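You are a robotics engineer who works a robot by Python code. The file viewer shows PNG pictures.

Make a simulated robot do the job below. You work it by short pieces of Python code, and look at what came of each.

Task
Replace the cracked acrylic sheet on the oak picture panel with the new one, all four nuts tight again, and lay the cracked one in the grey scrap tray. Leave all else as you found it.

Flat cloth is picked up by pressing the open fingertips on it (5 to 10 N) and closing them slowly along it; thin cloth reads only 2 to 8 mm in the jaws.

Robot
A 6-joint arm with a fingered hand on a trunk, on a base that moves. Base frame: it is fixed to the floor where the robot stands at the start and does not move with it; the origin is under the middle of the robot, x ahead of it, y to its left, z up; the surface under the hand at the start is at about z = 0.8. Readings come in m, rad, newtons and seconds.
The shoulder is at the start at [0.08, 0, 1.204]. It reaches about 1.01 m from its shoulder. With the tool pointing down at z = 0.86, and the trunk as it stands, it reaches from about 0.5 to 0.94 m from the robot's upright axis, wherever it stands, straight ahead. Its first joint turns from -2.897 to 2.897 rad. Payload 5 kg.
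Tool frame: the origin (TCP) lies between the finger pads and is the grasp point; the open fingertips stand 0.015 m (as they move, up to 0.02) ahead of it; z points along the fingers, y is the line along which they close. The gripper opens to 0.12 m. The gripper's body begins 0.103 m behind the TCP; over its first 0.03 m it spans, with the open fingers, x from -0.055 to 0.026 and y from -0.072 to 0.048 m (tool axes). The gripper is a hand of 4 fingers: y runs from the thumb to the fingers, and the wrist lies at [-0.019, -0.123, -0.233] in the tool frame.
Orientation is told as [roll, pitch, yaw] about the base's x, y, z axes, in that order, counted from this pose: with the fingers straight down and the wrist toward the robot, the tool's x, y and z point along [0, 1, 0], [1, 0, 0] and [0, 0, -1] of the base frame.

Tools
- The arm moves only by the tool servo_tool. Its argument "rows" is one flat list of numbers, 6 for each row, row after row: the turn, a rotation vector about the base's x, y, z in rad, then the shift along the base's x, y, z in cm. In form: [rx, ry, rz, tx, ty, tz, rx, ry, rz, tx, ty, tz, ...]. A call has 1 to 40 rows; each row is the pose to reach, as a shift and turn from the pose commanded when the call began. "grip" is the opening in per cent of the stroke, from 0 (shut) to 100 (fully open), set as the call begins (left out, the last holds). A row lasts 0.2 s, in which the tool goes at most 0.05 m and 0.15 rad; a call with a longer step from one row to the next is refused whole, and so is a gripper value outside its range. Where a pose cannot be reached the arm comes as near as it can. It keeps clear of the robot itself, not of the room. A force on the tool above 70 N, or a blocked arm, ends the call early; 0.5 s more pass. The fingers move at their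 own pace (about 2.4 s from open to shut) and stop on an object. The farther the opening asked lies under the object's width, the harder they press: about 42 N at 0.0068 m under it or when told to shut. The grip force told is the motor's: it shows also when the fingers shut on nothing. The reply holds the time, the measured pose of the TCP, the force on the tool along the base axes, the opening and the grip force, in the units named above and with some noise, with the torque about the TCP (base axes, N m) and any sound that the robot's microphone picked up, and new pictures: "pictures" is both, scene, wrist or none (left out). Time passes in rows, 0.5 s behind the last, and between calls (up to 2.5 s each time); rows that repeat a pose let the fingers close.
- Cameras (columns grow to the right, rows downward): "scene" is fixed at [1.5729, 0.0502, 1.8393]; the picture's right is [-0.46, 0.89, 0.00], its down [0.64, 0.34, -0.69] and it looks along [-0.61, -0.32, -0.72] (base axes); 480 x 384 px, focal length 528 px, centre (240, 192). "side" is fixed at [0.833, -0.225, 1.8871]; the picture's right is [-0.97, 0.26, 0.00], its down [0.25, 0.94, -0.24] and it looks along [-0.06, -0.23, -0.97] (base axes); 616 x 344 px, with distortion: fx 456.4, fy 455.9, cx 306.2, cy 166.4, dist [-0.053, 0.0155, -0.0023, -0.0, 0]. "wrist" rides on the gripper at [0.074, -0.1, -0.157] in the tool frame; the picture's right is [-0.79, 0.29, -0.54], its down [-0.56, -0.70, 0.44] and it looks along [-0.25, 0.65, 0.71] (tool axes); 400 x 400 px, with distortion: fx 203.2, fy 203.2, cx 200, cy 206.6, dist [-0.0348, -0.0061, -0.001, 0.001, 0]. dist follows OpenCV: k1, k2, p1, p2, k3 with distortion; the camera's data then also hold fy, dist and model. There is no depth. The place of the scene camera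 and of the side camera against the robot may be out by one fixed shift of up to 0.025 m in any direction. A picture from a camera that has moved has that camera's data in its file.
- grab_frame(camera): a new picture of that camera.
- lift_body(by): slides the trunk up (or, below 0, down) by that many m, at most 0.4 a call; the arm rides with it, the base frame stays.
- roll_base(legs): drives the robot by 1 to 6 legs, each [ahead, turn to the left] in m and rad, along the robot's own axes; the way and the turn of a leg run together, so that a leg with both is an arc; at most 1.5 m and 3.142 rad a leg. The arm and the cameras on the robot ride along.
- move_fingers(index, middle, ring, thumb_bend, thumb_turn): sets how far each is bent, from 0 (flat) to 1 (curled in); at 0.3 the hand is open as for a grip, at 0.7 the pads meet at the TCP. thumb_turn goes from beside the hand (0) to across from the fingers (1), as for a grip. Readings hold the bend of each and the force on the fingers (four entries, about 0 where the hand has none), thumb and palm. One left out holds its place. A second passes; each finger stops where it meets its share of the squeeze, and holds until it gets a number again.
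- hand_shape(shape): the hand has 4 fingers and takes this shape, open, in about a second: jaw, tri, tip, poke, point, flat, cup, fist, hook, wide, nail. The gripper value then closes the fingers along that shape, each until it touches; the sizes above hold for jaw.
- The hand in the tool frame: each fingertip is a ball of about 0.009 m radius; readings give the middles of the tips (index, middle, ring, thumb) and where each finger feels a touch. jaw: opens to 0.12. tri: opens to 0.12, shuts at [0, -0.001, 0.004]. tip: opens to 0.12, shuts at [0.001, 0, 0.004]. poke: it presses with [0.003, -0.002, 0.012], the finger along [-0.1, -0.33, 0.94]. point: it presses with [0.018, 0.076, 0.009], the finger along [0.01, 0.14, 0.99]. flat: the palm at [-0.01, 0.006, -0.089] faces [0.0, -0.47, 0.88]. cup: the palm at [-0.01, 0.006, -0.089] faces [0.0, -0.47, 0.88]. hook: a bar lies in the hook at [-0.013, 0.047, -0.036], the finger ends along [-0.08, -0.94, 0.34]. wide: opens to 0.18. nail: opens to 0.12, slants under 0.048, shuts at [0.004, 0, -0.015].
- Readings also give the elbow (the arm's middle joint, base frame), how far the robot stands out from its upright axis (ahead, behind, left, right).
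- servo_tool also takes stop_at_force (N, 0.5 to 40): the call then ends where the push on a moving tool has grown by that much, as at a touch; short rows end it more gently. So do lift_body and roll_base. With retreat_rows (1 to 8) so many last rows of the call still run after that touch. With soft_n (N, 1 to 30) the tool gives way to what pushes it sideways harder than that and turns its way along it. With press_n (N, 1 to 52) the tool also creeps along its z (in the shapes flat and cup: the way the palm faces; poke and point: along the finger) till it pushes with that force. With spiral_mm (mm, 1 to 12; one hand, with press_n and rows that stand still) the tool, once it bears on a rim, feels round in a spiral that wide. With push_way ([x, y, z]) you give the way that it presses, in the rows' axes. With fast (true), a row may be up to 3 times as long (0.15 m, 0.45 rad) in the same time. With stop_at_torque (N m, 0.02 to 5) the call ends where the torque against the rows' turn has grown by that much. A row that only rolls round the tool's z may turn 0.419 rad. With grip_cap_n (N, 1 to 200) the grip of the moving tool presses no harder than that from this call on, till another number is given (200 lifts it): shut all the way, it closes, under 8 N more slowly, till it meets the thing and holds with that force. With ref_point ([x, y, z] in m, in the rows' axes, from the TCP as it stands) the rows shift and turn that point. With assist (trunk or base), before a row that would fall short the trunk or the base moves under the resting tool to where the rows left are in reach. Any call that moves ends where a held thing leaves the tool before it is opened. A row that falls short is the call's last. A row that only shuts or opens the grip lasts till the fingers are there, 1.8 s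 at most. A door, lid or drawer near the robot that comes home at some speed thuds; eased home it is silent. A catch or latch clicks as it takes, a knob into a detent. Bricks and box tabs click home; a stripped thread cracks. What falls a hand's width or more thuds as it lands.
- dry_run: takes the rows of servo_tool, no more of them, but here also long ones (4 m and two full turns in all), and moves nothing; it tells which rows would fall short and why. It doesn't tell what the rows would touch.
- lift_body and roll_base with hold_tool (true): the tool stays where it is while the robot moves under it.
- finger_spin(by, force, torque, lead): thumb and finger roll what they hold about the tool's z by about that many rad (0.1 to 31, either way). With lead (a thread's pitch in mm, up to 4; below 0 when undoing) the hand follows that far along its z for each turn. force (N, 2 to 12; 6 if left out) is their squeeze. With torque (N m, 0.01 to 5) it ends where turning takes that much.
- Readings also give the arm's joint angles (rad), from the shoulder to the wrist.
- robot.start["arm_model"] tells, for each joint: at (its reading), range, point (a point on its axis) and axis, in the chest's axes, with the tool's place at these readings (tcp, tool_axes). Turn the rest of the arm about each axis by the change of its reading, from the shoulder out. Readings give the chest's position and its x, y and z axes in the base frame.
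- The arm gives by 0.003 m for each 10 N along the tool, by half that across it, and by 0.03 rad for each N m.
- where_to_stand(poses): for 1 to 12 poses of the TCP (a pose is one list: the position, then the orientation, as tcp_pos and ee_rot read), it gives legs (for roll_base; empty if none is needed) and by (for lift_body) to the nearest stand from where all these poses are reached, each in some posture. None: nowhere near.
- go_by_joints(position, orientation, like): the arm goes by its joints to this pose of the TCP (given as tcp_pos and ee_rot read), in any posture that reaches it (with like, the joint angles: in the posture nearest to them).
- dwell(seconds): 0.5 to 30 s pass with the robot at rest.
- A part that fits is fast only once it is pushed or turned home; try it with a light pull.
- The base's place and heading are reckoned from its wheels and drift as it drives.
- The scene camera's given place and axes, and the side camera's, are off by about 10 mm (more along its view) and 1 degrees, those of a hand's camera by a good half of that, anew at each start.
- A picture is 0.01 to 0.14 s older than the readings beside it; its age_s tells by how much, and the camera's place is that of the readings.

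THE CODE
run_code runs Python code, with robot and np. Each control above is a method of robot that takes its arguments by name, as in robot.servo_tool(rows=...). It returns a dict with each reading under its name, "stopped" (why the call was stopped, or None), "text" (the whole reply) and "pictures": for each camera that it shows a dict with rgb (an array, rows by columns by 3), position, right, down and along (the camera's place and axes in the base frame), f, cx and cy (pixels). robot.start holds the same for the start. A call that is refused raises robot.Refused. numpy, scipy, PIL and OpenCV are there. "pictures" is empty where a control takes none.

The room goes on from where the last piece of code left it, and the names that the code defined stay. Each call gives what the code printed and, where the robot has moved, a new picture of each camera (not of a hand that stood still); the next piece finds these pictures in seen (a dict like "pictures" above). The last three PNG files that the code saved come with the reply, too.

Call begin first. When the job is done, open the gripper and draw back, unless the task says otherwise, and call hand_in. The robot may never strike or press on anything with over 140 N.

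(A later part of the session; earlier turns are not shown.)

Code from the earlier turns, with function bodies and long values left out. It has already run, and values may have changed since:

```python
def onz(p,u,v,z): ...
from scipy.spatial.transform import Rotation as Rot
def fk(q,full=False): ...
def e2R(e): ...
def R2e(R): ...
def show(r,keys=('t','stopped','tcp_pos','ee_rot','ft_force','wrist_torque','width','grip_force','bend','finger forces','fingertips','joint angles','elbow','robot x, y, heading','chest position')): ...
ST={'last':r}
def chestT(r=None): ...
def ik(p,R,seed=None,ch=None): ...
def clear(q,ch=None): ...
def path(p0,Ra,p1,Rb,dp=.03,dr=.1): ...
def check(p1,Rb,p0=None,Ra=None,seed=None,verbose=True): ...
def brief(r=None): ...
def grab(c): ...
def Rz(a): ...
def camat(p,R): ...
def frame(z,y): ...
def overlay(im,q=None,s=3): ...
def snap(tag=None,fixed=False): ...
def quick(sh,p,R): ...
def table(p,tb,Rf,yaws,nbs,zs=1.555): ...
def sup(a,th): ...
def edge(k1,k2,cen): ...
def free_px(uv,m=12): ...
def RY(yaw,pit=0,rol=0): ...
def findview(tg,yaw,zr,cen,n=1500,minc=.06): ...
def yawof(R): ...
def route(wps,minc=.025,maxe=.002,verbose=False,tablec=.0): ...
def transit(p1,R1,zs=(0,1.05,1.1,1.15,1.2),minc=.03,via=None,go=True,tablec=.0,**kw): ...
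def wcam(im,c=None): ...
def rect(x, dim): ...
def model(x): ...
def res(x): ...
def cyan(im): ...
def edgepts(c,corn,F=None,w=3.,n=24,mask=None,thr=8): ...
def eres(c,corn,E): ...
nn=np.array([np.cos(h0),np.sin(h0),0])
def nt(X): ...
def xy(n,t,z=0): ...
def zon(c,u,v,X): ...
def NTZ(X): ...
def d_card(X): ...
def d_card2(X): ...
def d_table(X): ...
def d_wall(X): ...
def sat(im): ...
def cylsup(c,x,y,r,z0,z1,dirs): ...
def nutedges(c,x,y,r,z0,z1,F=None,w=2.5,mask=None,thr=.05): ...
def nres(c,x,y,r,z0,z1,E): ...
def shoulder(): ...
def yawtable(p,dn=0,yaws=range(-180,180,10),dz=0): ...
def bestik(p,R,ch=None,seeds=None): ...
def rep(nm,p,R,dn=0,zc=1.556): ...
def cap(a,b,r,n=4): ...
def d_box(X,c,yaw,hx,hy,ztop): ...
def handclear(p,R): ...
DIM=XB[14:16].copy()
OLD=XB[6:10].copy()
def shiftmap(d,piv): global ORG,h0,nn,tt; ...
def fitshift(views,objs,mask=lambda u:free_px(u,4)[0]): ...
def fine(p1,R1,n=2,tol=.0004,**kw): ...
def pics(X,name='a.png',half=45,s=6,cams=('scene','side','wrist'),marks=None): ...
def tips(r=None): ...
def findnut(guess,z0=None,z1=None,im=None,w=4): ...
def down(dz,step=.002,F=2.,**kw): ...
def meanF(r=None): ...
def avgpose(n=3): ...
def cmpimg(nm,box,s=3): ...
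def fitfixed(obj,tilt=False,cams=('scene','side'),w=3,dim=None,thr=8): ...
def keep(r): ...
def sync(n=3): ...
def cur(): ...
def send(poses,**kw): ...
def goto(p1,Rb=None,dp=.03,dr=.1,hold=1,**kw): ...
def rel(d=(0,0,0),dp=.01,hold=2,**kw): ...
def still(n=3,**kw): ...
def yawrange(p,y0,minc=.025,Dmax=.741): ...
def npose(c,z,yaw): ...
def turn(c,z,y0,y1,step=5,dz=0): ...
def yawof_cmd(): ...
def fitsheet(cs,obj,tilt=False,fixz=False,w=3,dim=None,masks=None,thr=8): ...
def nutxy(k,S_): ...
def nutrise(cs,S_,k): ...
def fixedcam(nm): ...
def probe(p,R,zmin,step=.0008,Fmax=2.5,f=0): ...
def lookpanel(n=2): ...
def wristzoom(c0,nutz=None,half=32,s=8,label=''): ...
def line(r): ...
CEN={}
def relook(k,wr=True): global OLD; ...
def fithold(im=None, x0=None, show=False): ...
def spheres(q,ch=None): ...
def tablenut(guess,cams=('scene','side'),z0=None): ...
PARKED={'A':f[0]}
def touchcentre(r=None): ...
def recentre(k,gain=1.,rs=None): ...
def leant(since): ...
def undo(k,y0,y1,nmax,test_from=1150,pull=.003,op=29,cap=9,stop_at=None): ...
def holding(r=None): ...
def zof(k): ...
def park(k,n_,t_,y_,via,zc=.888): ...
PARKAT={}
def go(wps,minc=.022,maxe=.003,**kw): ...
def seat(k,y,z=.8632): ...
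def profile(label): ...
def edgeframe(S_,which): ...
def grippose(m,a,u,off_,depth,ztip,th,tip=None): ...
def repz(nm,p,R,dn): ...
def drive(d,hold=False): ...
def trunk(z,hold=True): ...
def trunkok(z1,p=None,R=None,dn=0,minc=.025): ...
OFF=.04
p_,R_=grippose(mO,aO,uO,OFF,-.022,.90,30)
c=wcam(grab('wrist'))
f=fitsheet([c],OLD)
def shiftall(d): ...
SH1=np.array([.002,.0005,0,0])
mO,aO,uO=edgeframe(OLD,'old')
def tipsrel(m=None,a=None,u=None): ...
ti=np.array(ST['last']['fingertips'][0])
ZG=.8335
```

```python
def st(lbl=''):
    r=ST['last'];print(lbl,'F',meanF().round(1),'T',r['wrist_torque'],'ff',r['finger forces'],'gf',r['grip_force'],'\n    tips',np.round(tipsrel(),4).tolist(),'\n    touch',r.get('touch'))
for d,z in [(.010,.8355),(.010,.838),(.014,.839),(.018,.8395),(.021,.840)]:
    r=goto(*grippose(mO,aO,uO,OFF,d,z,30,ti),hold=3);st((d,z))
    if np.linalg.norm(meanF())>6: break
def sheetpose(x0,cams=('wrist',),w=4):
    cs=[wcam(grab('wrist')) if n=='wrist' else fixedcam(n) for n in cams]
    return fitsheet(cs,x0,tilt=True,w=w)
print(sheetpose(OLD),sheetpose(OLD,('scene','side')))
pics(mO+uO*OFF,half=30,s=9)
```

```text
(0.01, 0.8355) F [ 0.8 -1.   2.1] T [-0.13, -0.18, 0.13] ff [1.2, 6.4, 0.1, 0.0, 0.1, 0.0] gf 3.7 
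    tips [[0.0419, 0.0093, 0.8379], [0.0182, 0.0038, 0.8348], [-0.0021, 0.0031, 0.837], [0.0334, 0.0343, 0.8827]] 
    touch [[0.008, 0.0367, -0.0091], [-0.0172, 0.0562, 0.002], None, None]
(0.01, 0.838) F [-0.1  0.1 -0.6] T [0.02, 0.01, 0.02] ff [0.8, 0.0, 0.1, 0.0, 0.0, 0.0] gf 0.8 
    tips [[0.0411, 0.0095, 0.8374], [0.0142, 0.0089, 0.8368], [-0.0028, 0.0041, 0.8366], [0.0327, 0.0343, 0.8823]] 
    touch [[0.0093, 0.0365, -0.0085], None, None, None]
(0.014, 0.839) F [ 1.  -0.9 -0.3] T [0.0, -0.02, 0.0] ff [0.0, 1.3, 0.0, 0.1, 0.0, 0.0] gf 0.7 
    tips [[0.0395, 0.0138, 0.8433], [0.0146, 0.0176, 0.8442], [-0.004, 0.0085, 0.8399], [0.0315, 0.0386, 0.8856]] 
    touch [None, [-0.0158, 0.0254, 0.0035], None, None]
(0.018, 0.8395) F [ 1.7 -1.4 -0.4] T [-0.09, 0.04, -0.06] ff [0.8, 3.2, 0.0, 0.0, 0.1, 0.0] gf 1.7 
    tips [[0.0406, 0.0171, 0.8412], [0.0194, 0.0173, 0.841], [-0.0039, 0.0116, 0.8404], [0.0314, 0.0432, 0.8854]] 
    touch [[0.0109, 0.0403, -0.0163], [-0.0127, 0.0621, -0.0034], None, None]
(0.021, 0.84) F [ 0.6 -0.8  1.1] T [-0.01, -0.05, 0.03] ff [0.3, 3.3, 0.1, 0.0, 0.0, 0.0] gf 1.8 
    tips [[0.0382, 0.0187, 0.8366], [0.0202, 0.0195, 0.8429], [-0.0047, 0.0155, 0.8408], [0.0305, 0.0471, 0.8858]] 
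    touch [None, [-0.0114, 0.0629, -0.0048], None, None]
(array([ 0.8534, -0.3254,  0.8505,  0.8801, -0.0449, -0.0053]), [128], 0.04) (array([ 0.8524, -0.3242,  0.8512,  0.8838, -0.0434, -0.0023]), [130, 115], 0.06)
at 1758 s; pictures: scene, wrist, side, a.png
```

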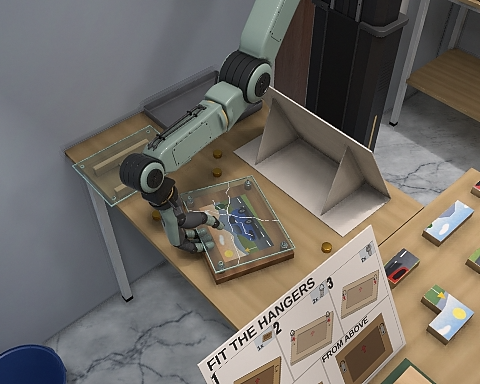

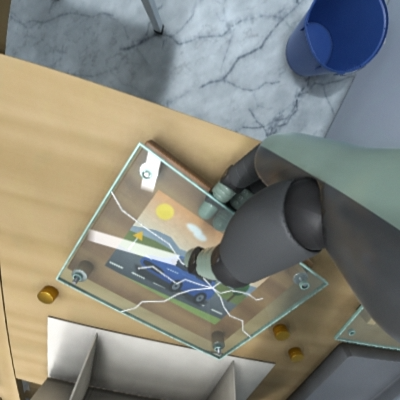

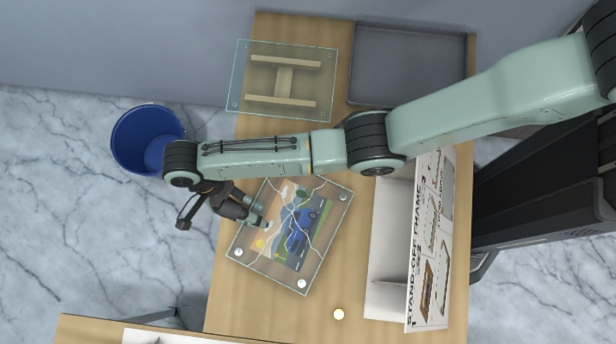

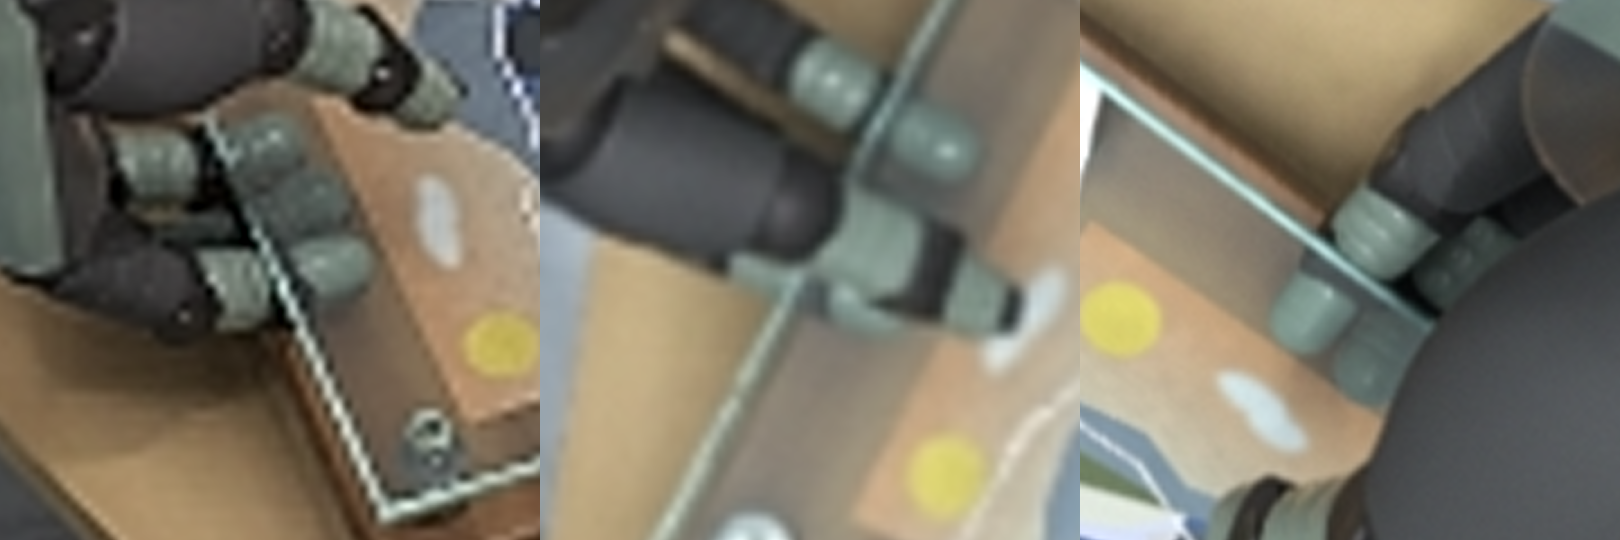

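```python
SP=sheetpose(OLD)[0]
def mf(**kw):
    global SP
    keep(robot.move_fingers(**kw));keep(robot.dwell(seconds=.6));st(kw);f=sheetpose(SP);SP=f[0];print('    sheet',f)
mf(thumb_bend=.80,thumb_turn=1.0)
mf(thumb_bend=.85,thumb_turn=1.0)
mf(index=.53,middle=.52,ring=.50)
mf(index=.56,middle=.545,ring=.52)
pics(mO+uO*OFF,half=30,s=9)
```

```text
{'thumb_bend': 0.8, 'thumb_turn': 1.0} F [ 0.4 -0.7  0.7] T [-0.07, -0.04, -0.03] ff [1.4, 2.8, 0.1, 0.1, 0.0, 0.0] gf 1.7 
    tips [[0.0405, 0.0237, 0.8457], [0.0183, 0.0179, 0.8413], [-0.0044, 0.0151, 0.8402], [0.0356, 0.0255, 0.8686]] 
    touch [[0.0113, 0.0353, -0.0219], [-0.0126, 0.0631, -0.0049], None, None]
    sheet (array([ 0.853 , -0.3241,  0.8536,  0.8865, -0.0807, -0.005 ]), [129], 0.05)
{'thumb_bend': 0.85, 'thumb_turn': 1.0} F [1.  1.5 1.6] T [-0.02, -0.01, 0.08] ff [2.5, 2.3, 0.0, 0.1, 2.0, 0.0] gf 3.2 
    tips [[0.0384, 0.0185, 0.841], [0.0168, 0.0222, 0.8388], [-0.003, 0.0145, 0.8386], [0.0409, 0.0116, 0.8632]] 
    touch [[0.0073, 0.0419, -0.0196], [-0.016, 0.0622, -0.0031], None, [0.0056, 0.0298, -0.0072]]
    sheet (array([ 0.8516, -0.3275,  0.8514,  0.8824, -0.0396, -0.0065]), [126], 0.04)
{'index': 0.53, 'middle': 0.52, 'ring': 0.5} F [ 0.5 -1.4  0.1] T [-0.03, 0.03, -0.1] ff [5.9, 0.0, 0.1, 0.1, 2.4, 0.1] gf 4.2 
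    tips [[0.0406, 0.0219, 0.8415], [0.0174, 0.0205, 0.8432], [-0.0049, 0.0148, 0.8404], [0.0383, 0.013, 0.864]] 
    touch [[0.0098, 0.0367, -0.0186], None, None, [0.006, 0.0275, -0.0062]]
    sheet (array([ 0.8512, -0.325 ,  0.852 ,  0.8856, -0.0534, -0.0066]), [125], 0.04)
{'index': 0.56, 'middle': 0.545, 'ring': 0.52} F [ 3.4 -3.2  5.7] T [0.03, 0.34, 0.03] ff [26.9, 2.5, 1.2, 0.0, 37.9, 0.1] gf 33.3 
    tips [[0.0401, 0.0202, 0.8471], [0.018, 0.0202, 0.8468], [-0.0031, 0.0149, 0.8464], [0.0382, 0.0138, 0.8663]] 
    touch [[0.0103, 0.0384, -0.0184], [-0.0139, 0.0284, 0.002], [-0.0356, 0.0309, -0.003], [0.0008, 0.0257, -0.0019]]
    sheet (array([ 0.852 , -0.3251,  0.8527,  0.8872, -0.0625, -0.0058]), [129], 0.05)
at 1765 s; pictures: scene, wrist, side, a.png
```

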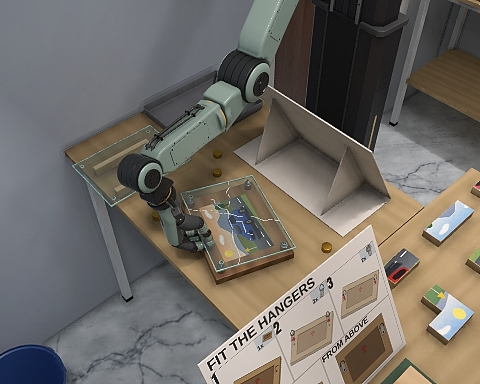

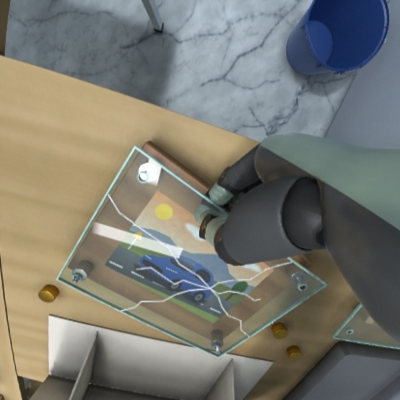

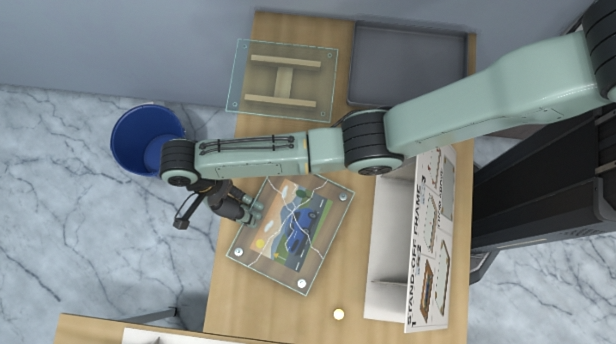

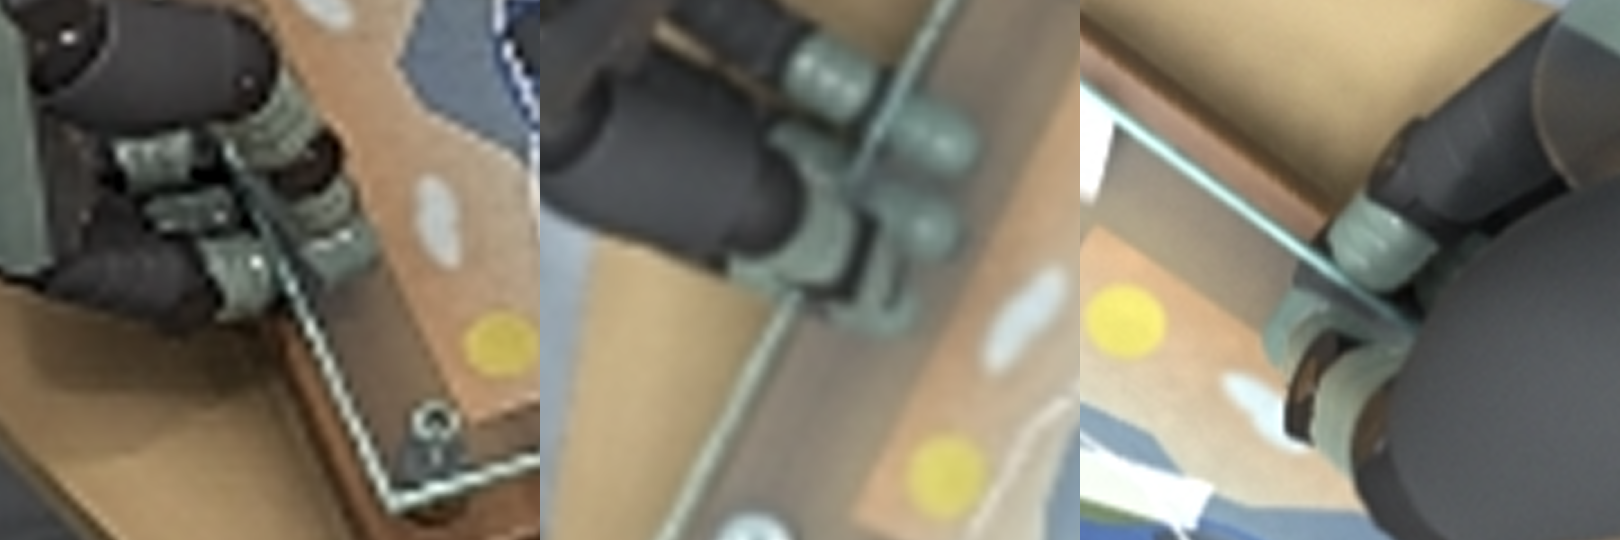

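```python
mf(thumb_bend=.78,thumb_turn=1.0,index=.52,middle=.52,ring=.50)
print(ST['last']['joint angles'],ST['last']['chest position'])
c=chestT()
for th,z in [(30,.842),(25,.844),(20,.847),(15,.85),(10,.853)]:
    row=''
    for zc in [1.457,1.44,1.42,1.40,1.38,1.36,1.34]:
        ch=(np.r_[c[0][:2],zc],c[1]);q,e=ik(*grippose(mO,aO,uO,OFF,.021,z,th,ti),None,ch);row+=' %.2f:%s'%(zc,'   ---          ' if e>.001 else '%.2f/%.2f/%3d  '%(q[3],q[5],clear(q,ch)['card'][0]*1000))
    print(th,row)
```

```text
{'thumb_bend': 0.78, 'thumb_turn': 1.0, 'index': 0.52, 'middle': 0.52, 'ring': 0.5} F [ 0.6 -0.5 -0.6] T [0.05, 0.14, -0.02] ff [7.5, 0.3, 0.1, 0.1, 7.7, 0.0] gf 7.8 
    tips [[0.0405, 0.0197, 0.8433], [0.0186, 0.0208, 0.8437], [-0.0037, 0.0152, 0.8422], [0.0379, 0.017, 0.8641]] 
    touch [[0.0098, 0.0384, -0.0197], None, None, [0.0057, 0.0269, -0.0049]]
    sheet (array([ 0.852 , -0.325 ,  0.8516,  0.8871, -0.0504, -0.0066]), [129], 0.05)
[-0.216, 0.597, 0.0, 0.963, 0.209, -1.906, 0.557] [0.3532, -0.3188, 1.4575]
30  1.46:0.98/-1.91/ 51   1.44:1.04/-1.97/ 47   1.42:   ---           1.40:   ---           1.38:   ---           1.36:   ---           1.34:   ---          
25  1.46:0.81/-1.90/ 80   1.44:0.88/-1.96/ 71   1.42:   ---           1.40:   ---           1.38:   ---           1.36:   ---           1.34:   ---          
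20  1.46:0.56/-1.85/119   1.44:0.68/-1.93/101   1.42:0.78/-2.01/ 90   1.40:   ---           1.38:   ---           1.36:   ---           1.34:   ---          
15  1.46:   ---           1.44:0.21/-1.76/174   1.42:0.51/-1.95/126   1.40:   ---           1.38:   ---           1.36:   ---           1.34:   ---          
10  1.46:   ---           1.44:   ---           1.42:   ---           1.40:   ---           1.38:   ---           1.36:   ---           1.34:   ---
at 1767 s; pictures: scene, wrist, side
```

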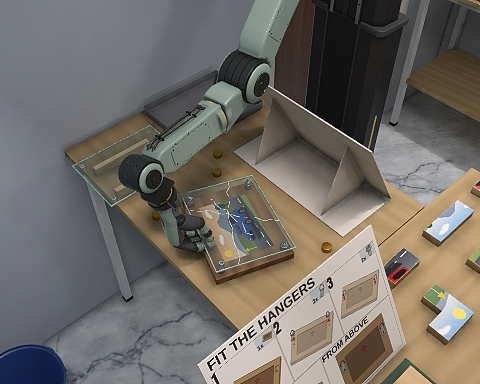

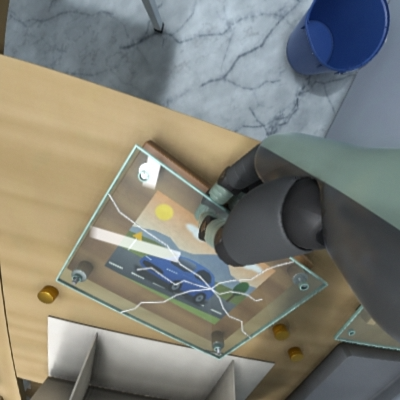

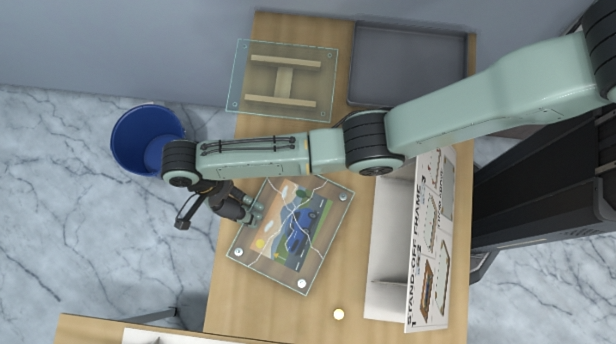

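```python
mf(thumb_bend=.68,thumb_turn=1.0)
mf(index=.49,middle=.49,ring=.47)
ti=np.array([.008,.040,.005])
for th,z in [(27,.8425),(24,.8445),(20,.847)]:
    goto(*grippose(mO,aO,uO,OFF,.022,z,th,ti),dr=.025,hold=2)
still(2);st('th20');print(ST['last']['joint angles'])
mf(thumb_bend=.86,thumb_turn=1.0)
pics(mO+uO*OFF,half=30,s=9)
```

```text
{'thumb_bend': 0.68, 'thumb_turn': 1.0} F [ 0.1 -0.3 -1.5] T [0.01, 0.04, -0.04] ff [0.8, 0.4, 0.1, 0.1, 0.0, 0.0] gf 1.1 
    tips [[0.0421, 0.0207, 0.8397], [0.0169, 0.0214, 0.8422], [-0.0046, 0.0165, 0.841], [0.0327, 0.0405, 0.8782]] 
    touch [[0.0129, 0.0394, -0.0195], [-0.0151, 0.0281, 0.0012], None, None]
    sheet (array([ 0.8526, -0.3257,  0.8518,  0.8883, -0.0494, -0.005 ]), [128], 0.05)
{'index': 0.49, 'middle': 0.49, 'ring': 0.47} F [-0.4  0.3  3.9] T [-0.09, 0.03, -0.04] ff [2.6, 4.7, 0.1, 0.1, 0.0, 0.1] gf 3.7 
    tips [[0.0393, 0.0214, 0.8396], [0.0164, 0.0195, 0.8397], [-0.0048, 0.0148, 0.8376], [0.0324, 0.0409, 0.8784]] 
    touch [[0.0092, 0.0384, -0.0202], [-0.0147, 0.0629, -0.0042], None, None]
    sheet (array([ 0.8514, -0.3261,  0.8544,  0.8859, -0.0821, -0.0051]), [126], 0.05)
th20 F [ 0.1 -0.2 -1.4] T [0.04, 0.01, 0.02] ff [0.9, 0.4, 0.0, 0.0, 0.0, 0.0] gf 0.8 
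    tips [[0.0425, 0.024, 0.8486], [0.0174, 0.0227, 0.8487], [-0.0036, 0.0184, 0.8449], [0.0336, 0.0368, 0.8897]] 
    touch [[0.01, 0.0312, 0.0031], [-0.0152, 0.0317, 0.0021], None, None]
[-0.185, 0.756, 0.0, 0.618, 0.274, -1.876, 0.508]
{'thumb_bend': 0.86, 'thumb_turn': 1.0} F [-0.9  0.7  0. ] T [0.03, 0.05, 0.0] ff [2.9, 0.0, 0.0, 0.0, 1.5, 0.0] gf 2.0 
    tips [[0.0462, 0.0219, 0.8465], [0.0201, 0.0214, 0.8446], [-0.0029, 0.0183, 0.8447], [0.0413, 0.0067, 0.8676]] 
    touch [[0.0131, 0.0339, 0.0019], None, None, [0.0081, 0.0345, -0.0143]]
    sheet (array([ 0.8536, -0.3262,  0.8532,  0.8837, -0.0699, -0.0076]), [126], 0.05)
at 1779 s; pictures: scene, wrist, side, a.png
```

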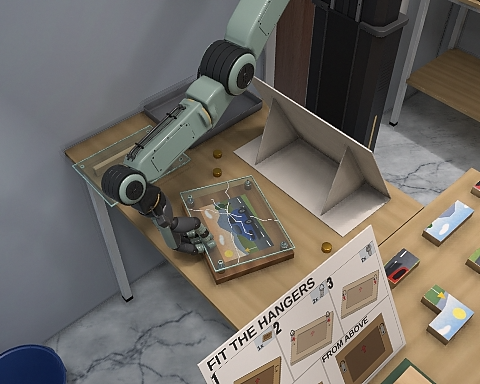

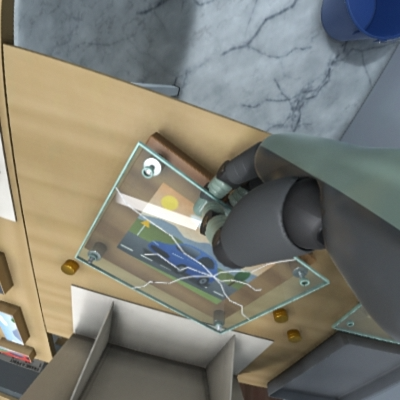

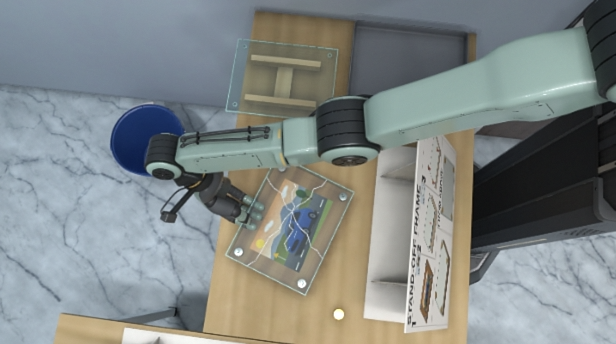

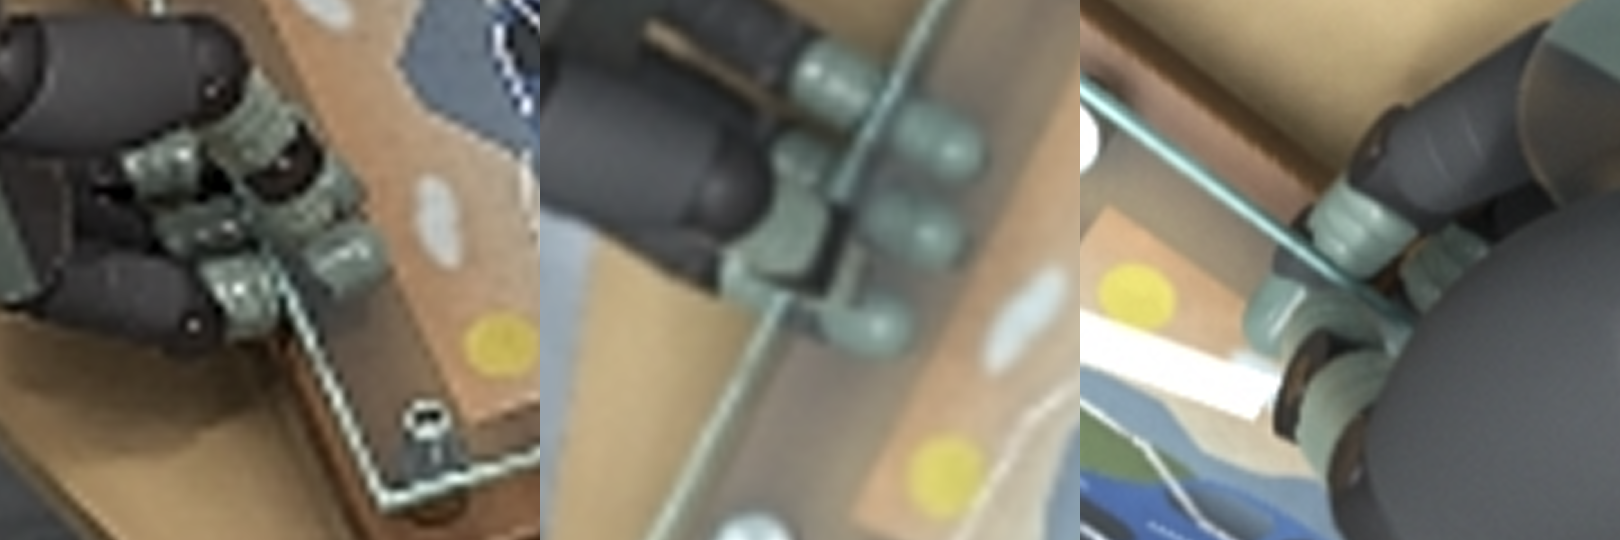

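```python
mf(index=.505,middle=.52,ring=.50)
mf(index=.52,middle=.535,ring=.52)
if ST['last']['finger forces'][4]<14: mf(index=.535,middle=.55,ring=.535)
pics(mO+uO*OFF,half=30,s=9)
```

```text
{'index': 0.505, 'middle': 0.52, 'ring': 0.5} F [ 1.   0.2 -0.1] T [0.06, -0.15, -0.03] ff [0.7, 2.6, 0.7, 0.0, 2.7, 0.0] gf 3.5 
    tips [[0.0415, 0.0221, 0.8485], [0.0194, 0.0211, 0.8493], [-0.002, 0.0173, 0.8491], [0.0404, 0.0077, 0.8709]] 
    touch [[0.0082, 0.0309, 0.0032], [-0.015, 0.0303, 0.0027], [-0.0345, 0.0321, -0.0011], [0.0071, 0.0308, -0.0121]]
    sheet (array([ 0.8507, -0.327 ,  0.8549,  0.8821, -0.0873, -0.004 ]), [125], 0.05)
{'index': 0.52, 'middle': 0.535, 'ring': 0.52} F [1.9 0.2 0.1] T [0.11, -0.37, 0.07] ff [3.3, 10.3, 2.5, 0.1, 13.6, 0.1] gf 15.3 
    tips [[0.0408, 0.0223, 0.8501], [0.0179, 0.0213, 0.8516], [-0.0013, 0.0181, 0.8516], [0.0404, 0.0096, 0.8698]] 
    touch [[0.0075, 0.0293, 0.0029], [-0.0139, 0.029, 0.0025], [-0.0352, 0.0282, -0.0003], [0.0061, 0.0294, -0.0123]]
    sheet (array([ 0.8509, -0.3278,  0.8555,  0.8791, -0.0946, -0.0029]), [125], 0.05)
{'index': 0.535, 'middle': 0.55, 'ring': 0.535} F [ 1.2  0.8 -0.1] T [0.09, -0.18, 0.02] ff [5.8, 6.8, 0.4, 0.0, 10.9, 0.0] gf 12.1 
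    tips [[0.0411, 0.0222, 0.8499], [0.0192, 0.0246, 0.8518], [-0.0035, 0.0184, 0.8528], [0.0418, 0.0099, 0.8688]] 
    touch [[0.0093, 0.0298, 0.0033], [-0.013, 0.0266, 0.0033], [-0.0346, 0.0272, -0.0027], [0.0058, 0.0289, -0.009]]
    sheet (array([ 0.851 , -0.3245,  0.8634,  0.8729, -0.043 ,  0.1054]), [119], 0.06)
at 1785 s; pictures: scene, wrist, side, a.png
```

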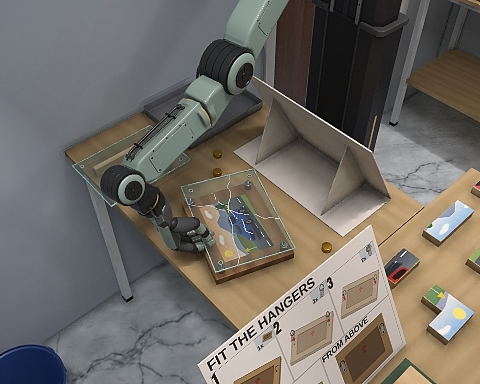

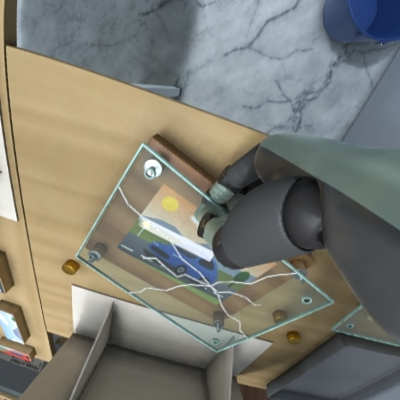

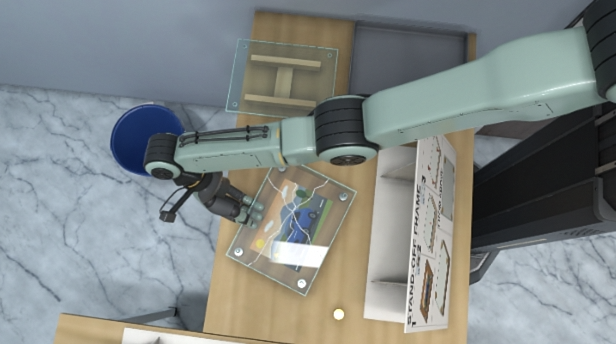

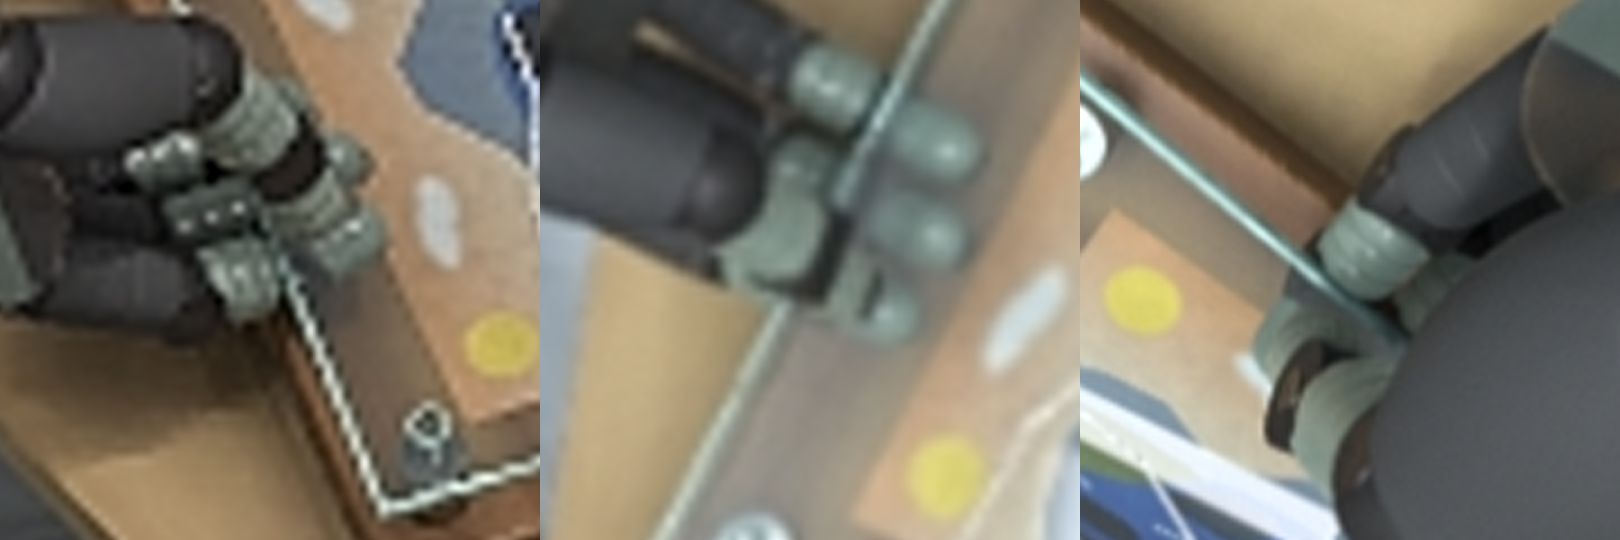

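```python
mf(index=.555)
for i in range(3):
    rel([0,0,.005],dp=.002,hold=3);st('up');f=sheetpose(SP);SP=f[0];print('    sheet',f,rect(SP,DIM)[:,2])
pics(mO+uO*OFF,half=30,s=9)
```

```text
{'index': 0.555} F [2.8 0.9 0.2] T [0.1, -0.19, 0.05] ff [9.8, 11.3, 0.0, 0.0, 19.5, 0.0] gf 20.3 
    tips [[0.0403, 0.0236, 0.851], [0.0192, 0.0248, 0.8533], [-0.0017, 0.0197, 0.8533], [0.0405, 0.0106, 0.8705]] 
    touch [[0.0083, 0.0291, 0.0034], [-0.0149, 0.0267, 0.0036], None, [0.005, 0.0274, -0.0072]]
    sheet (array([ 0.8507, -0.3247,  0.862 ,  0.8712, -0.0584,  0.0811]), [129], 0.06)
up F [-0.2  0.1 -1.5] T [0.08, -0.15, 0.04] ff [9.7, 10.8, 0.0, 0.0, 19.0, 0.1] gf 19.5 
    tips [[0.0396, 0.025, 0.857], [0.0185, 0.0262, 0.8594], [-0.0025, 0.0211, 0.8594], [0.0398, 0.012, 0.8765]] 
    touch [[0.0073, 0.0291, 0.0036], [-0.0141, 0.0273, 0.0051], None, [0.0055, 0.0273, -0.0073]]
    sheet (array([ 0.8483, -0.3232,  0.8662,  0.8596, -0.0668,  0.1142]), [134], 0.07) [0.8876 0.8743 0.8448 0.858 ]
up F [-0.2  0.3 -1.8] T [0.05, -0.15, 0.0] ff [9.5, 10.3, 0.0, 0.0, 18.2, 0.1] gf 18.8 
    tips [[0.0381, 0.024, 0.8622], [0.0171, 0.0257, 0.8653], [-0.0039, 0.0201, 0.8648], [0.0385, 0.011, 0.8816]] 
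    touch [[0.008, 0.0297, 0.0038], [-0.0136, 0.0261, 0.0033], None, [0.0052, 0.0279, -0.007]]
    sheet (array([ 0.8489, -0.3224,  0.8726,  0.8536, -0.0875,  0.1512]), [137], 0.07) [0.9008 0.8835 0.8445 0.8618]
up F [ 0.2 -0.1 -1.9] T [0.01, -0.11, -0.04] ff [9.7, 10.0, 0.1, 0.1, 17.8, 0.1] gf 18.4 
    tips [[0.0378, 0.0234, 0.8668], [0.0167, 0.0251, 0.87], [-0.0043, 0.0195, 0.8694], [0.0386, 0.0119, 0.8863]] 
    touch [[0.0074, 0.0296, 0.0049], [-0.0126, 0.0263, 0.0041], None, [0.0047, 0.0277, -0.0068]]
    sheet (array([ 0.8495, -0.3239,  0.8763,  0.8516, -0.1031,  0.1741]), [137], 0.08) [0.9089 0.8886 0.8437 0.864 ]
at 1792 s; pictures: scene, wrist, side, a.png
```

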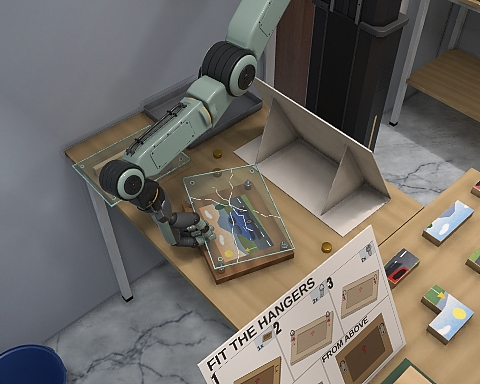

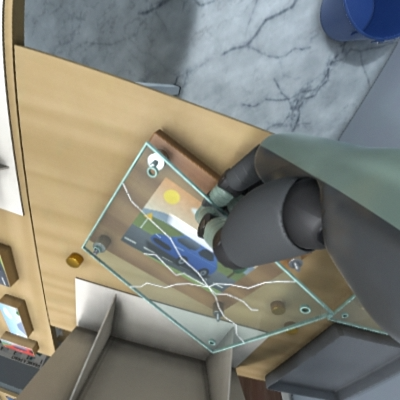

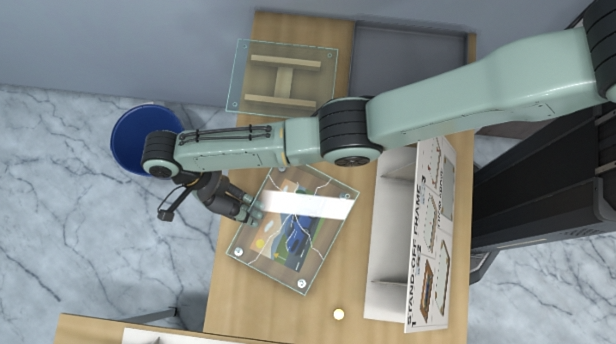

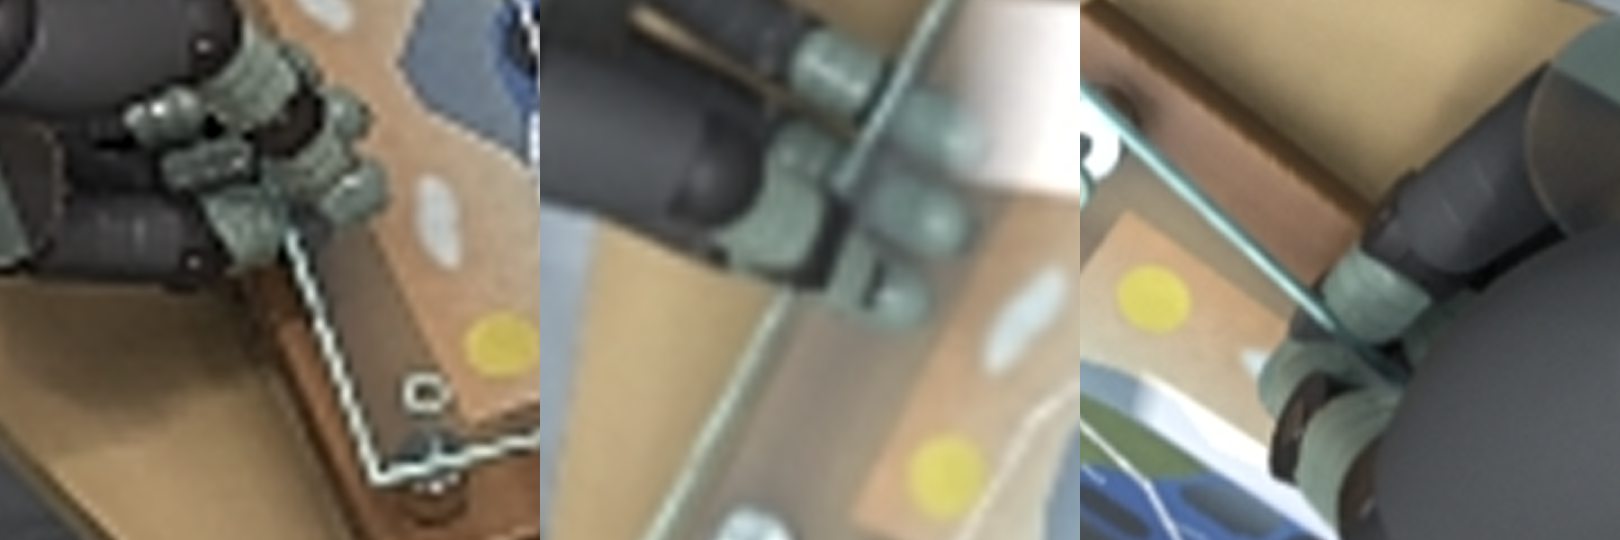

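```python
def mf(**kw):
    global SP
    keep(robot.move_fingers(**kw));keep(robot.dwell(seconds=.8));st(kw);f=sheetpose(SP,w=6);SP=f[0];print('    sheet',f,rect(SP,DIM)[:,2],ST['last']['bend'])
mf(middle=.538,ring=.51)
mf(index=.575)
mf(middle=.526,ring=.50)
pics(mO+uO*OFF,half=30,s=9)
```

```text
{'middle': 0.538, 'ring': 0.51} F [ 0.   0.1 -1.8] T [0.03, -0.16, -0.04] ff [9.3, 9.3, 0.0, 0.0, 16.6, 0.1] gf 17.3 
    tips [[0.038, 0.0237, 0.8666], [0.0157, 0.0243, 0.8705], [-0.0039, 0.0186, 0.8663], [0.0387, 0.0119, 0.8862]] 
    touch [[0.0077, 0.029, 0.0049], [-0.014, 0.0257, 0.0041], None, [0.0054, 0.0281, -0.007]]
    sheet (array([ 0.8494, -0.3238,  0.8758,  0.849 , -0.1058,  0.1682]), [137], 0.08) [0.908  0.8871 0.8437 0.8646] [0.51, 0.54, 0.51, 0.84, 1.0]
{'index': 0.575} F [-0.7  1.  -2.7] T [-0.02, -0.16, 0.09] ff [9.0, 5.5, 0.0, 0.0, 12.0, 0.1] gf 13.0 
    tips [[0.0385, 0.0236, 0.8656], [0.0162, 0.0237, 0.8658], [-0.0046, 0.0175, 0.8658], [0.0388, 0.0107, 0.886]] 
    touch [[0.0084, 0.0298, 0.0046], [-0.0139, 0.0287, 0.0051], None, [0.0085, 0.0304, -0.0121]]
    sheet (array([ 0.8487, -0.3249,  0.8655,  0.8653, -0.1538,  0.0414]), [124], 0.04) [0.8861 0.8556 0.845  0.8754] [0.51, 0.52, 0.5, 0.86, 1.0]
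{'middle': 0.526, 'ring': 0.5} F [-0.1 -0.1 -2.4] T [-0.05, -0.19, -0.01] ff [9.9, 4.8, 0.0, 0.0, 12.3, 0.0] gf 13.2 
    tips [[0.0385, 0.0232, 0.8658], [0.0164, 0.022, 0.8668], [-0.0057, 0.0169, 0.8662], [0.0379, 0.0103, 0.8854]] 
    touch [[0.0091, 0.0308, 0.0041], [-0.0138, 0.03, 0.0042], None, [0.0079, 0.0305, -0.0128]]
    sheet (array([ 0.8494, -0.3263,  0.8668,  0.8751, -0.1412,  0.0488]), [116], 0.05) [0.8871 0.8592 0.8465 0.8745] [0.51, 0.51, 0.5, 0.84, 1.0]
at 1797 s; pictures: scene, wrist, side, a.png
```

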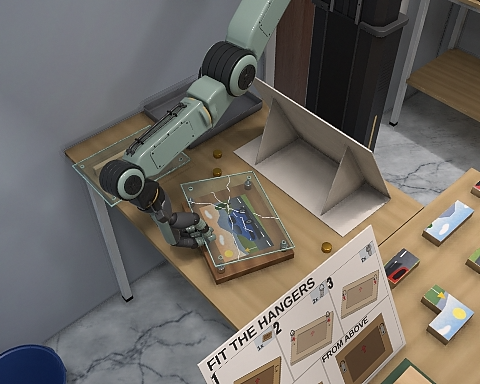

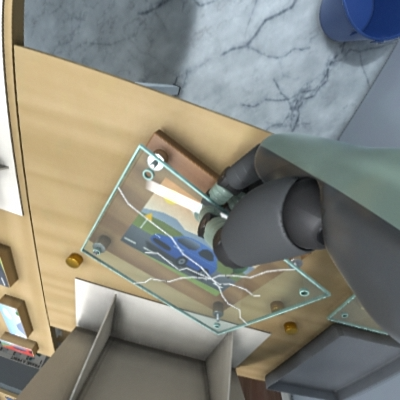

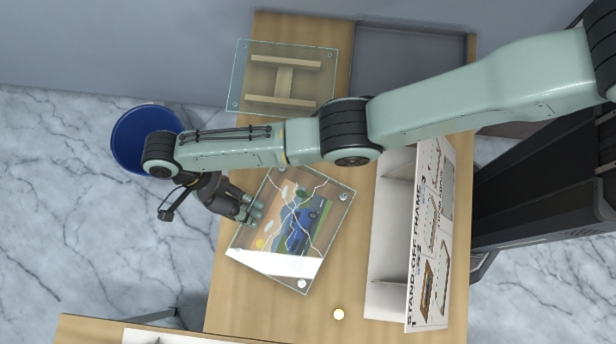

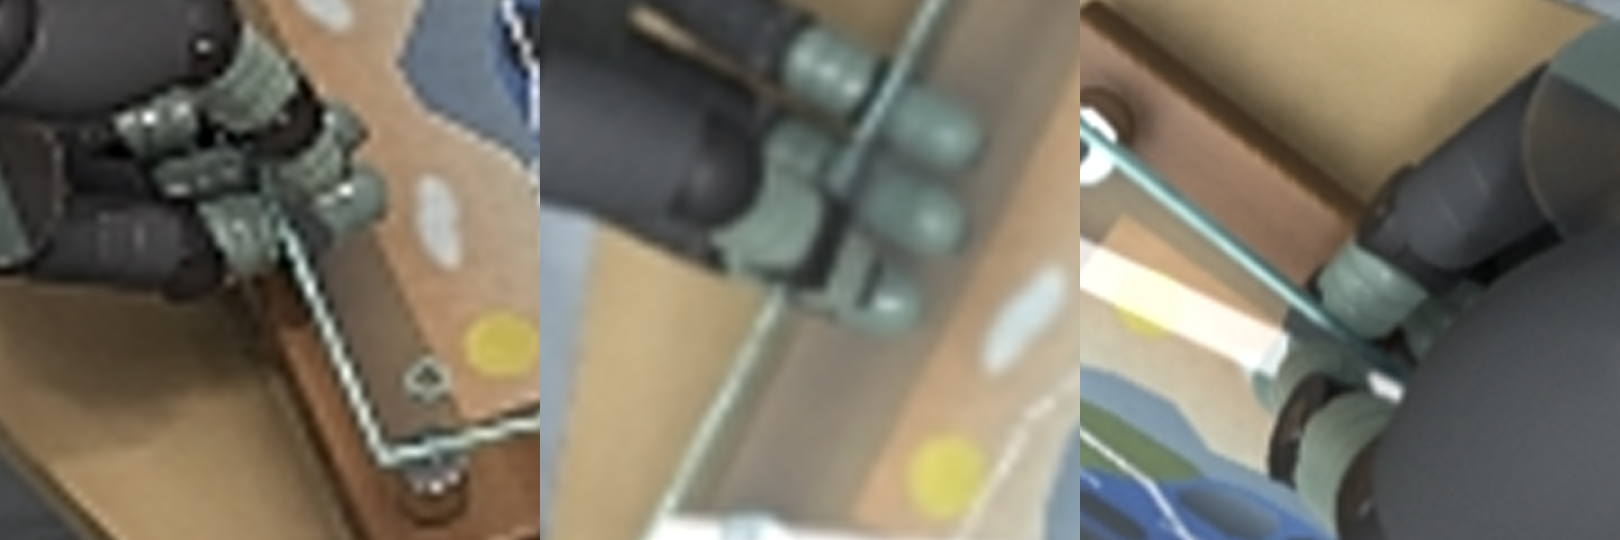

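```python
def sp(lbl='',cams=('wrist',),pred=None):
    global SP
    if pred is not None: SP=pred
    f=sheetpose(SP,cams,w=6);SP=f[0];print(lbl,'sheet',f,rect(SP,DIM)[:,2]);return SP
def sheetR(x): return Rz(x[3])@Rot.from_rotvec([x[4],x[5],0]).as_matrix()
def inhand(x=None):
    x=SP if x is None else x;r=ST['last'];R=e2R(r['ee_rot']);return R.T@(x[:3]-np.array(r['tcp_pos'])),R.T@sheetR(x)
def sheetat(p,R,H=None):
    H=HOLD if H is None else H;M=R@H[1];n=M[:,2];ax=np.cross([0,0,1],n);tilt=Rot.from_rotvec(ax/max(np.linalg.norm(ax),1e-9)*np.arccos(np.clip(n[2],-1,1)))
    Y=tilt.inv().as_matrix()@M;yaw=np.arctan2(Y[1,0],Y[0,0]);tv=Rz(-yaw)@tilt.as_rotvec()
    return np.r_[p+R@H[0],yaw,tv[:2]]
for i in range(4):
    HOLD=inhand();rel([0,0,.005],dp=.0017,hold=3);r=ST['last'];print(meanF().round(1),r['finger forces'],r['joint angles'][5]);sp('up',pred=sheetat(*cur()))
for i in range(2):
    r=keep(robot.dwell(seconds=5));print(meanF().round(1),r['finger forces'],r['fingertips']);sp('wait');print(inhand()[0])
pics(mO+uO*OFF,half=30,s=9)
```

```text
[-1.1  2.2 -3.1] [10.1, 4.8, 0.0, 0.0, 12.3, 0.0] -1.958
up sheet (array([ 0.85  , -0.3246,  0.8703,  0.8727, -0.1578,  0.0574]), [124], 0.05) [0.8933 0.8621 0.8473 0.8784]
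[-1.2  3.  -3.1] [10.3, 4.7, 0.0, 0.0, 12.4, 0.0] -1.979
up sheet (array([ 0.8489, -0.3254,  0.8743,  0.8747, -0.1862,  0.0669]), [121], 0.06) [0.9013 0.8645 0.8472 0.884 ]
[-2.2  3.3 -3.6] [10.4, 4.7, 0.0, 0.0, 12.5, 0.0] -1.995
up sheet (array([ 0.8515, -0.3258,  0.8785,  0.8762, -0.2129,  0.0753]), [128], 0.06) [0.9091 0.8672 0.8478 0.8897]
[-1.7  3.3 -3.8] [10.7, 4.7, 0.0, 0.0, 12.6, 0.0] -2.007
up sheet (array([ 0.8507, -0.3249,  0.8808,  0.8755, -0.2309,  0.0856]), [131], 0.06) [0.9145 0.8691 0.8471 0.8925]
[-1.7  3.1 -3.7] [10.6, 4.7, 0.0, 0.0, 12.6, 0.0] [[0.0078, 0.0379, 0.0056], [-0.0137, 0.037, 0.0051], [-0.0363, 0.0383, 0.0], [0.0085, 0.0222, -0.0133]]
wait sheet (array([ 0.8507, -0.325 ,  0.881 ,  0.8756, -0.231 ,  0.0855]), [127], 0.06) [0.9147 0.8692 0.8473 0.8927]
[-0.0346  0.0138  0.0783]
[-1.7  3.  -3.6] [10.5, 4.8, 0.0, 0.1, 12.6, 0.1] [[0.0078, 0.0379, 0.0056], [-0.0137, 0.037, 0.0051], [-0.0363, 0.0383, 0.0], [0.0085, 0.0222, -0.0133]]
wait sheet (array([ 0.8507, -0.3249,  0.881 ,  0.8754, -0.2308,  0.0855]), [130], 0.06) [0.9146 0.8692 0.8473 0.8927]
[-0.0346  0.0138  0.0783]
at 1813 s; pictures: scene, wrist, side, a.png
```

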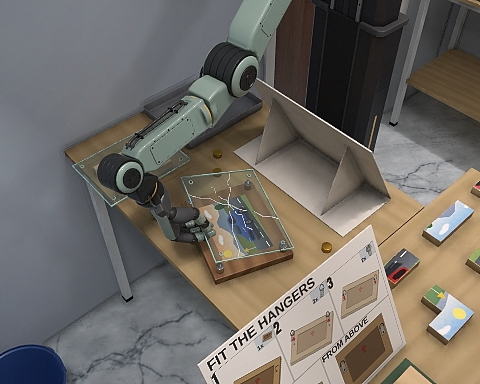

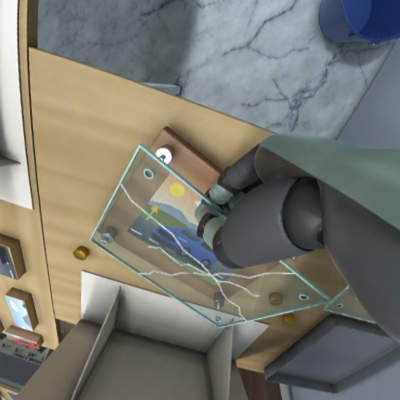

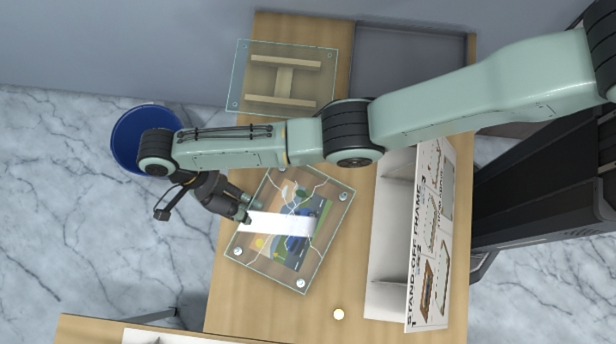

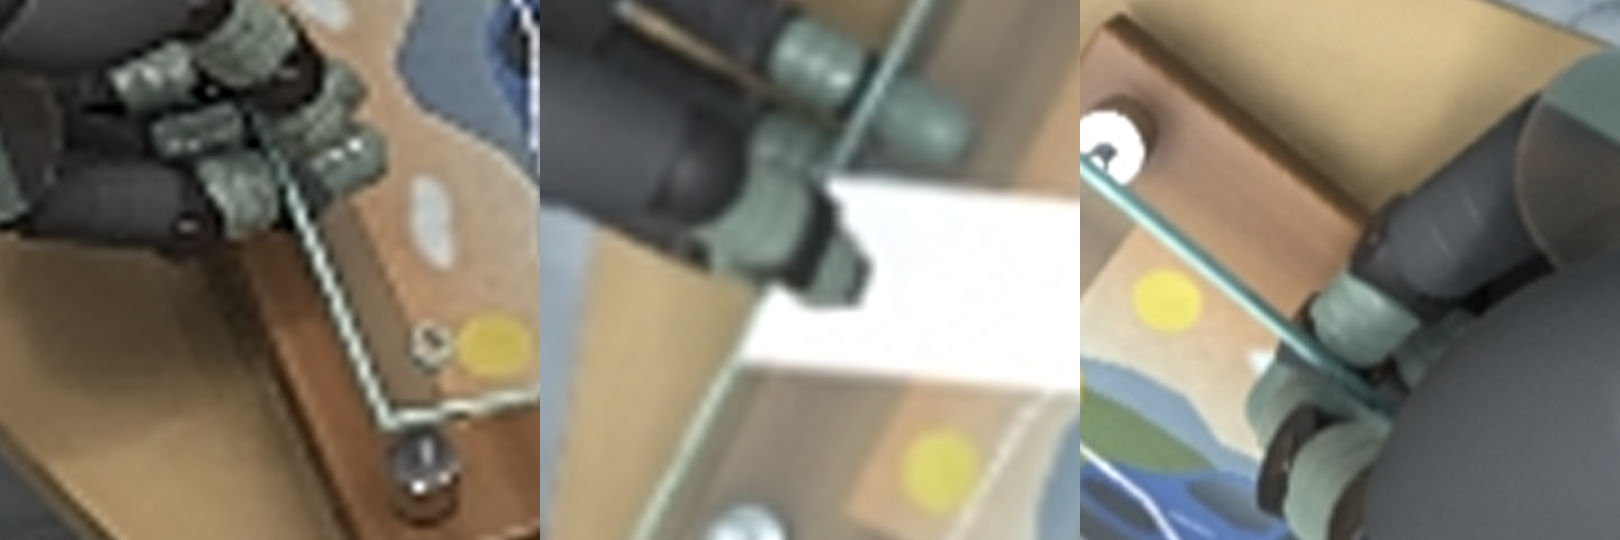

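```python
HOLD=inhand()
def relax(n=4,gain=.0006,tol=.6):
    for i in range(n):
        F=meanF();F[2]=0
        if np.linalg.norm(F)<tol: break
        rel(F*gain,dp=.0015,hold=4);print(meanF().round(1),ST['last']['finger forces']);sp('relax')
relax(5)
print(ST['last']['joint angles'])
pics(mO+aO*.1,half=60,s=4.5)
```

```text
[ 0.  -0.3 -2.6] [9.5, 4.7, 0.0, 0.1, 12.0, 0.0]
relax sheet (array([ 0.8513, -0.3243,  0.8819,  0.8621, -0.2002,  0.0674]), [127], 0.08) [0.9103 0.8709 0.8535 0.893 ]
[-0.188, 0.717, 0.0, 0.794, 0.288, -2.011, 0.548]
at 1814 s; pictures: scene, wrist, side, a.png
```

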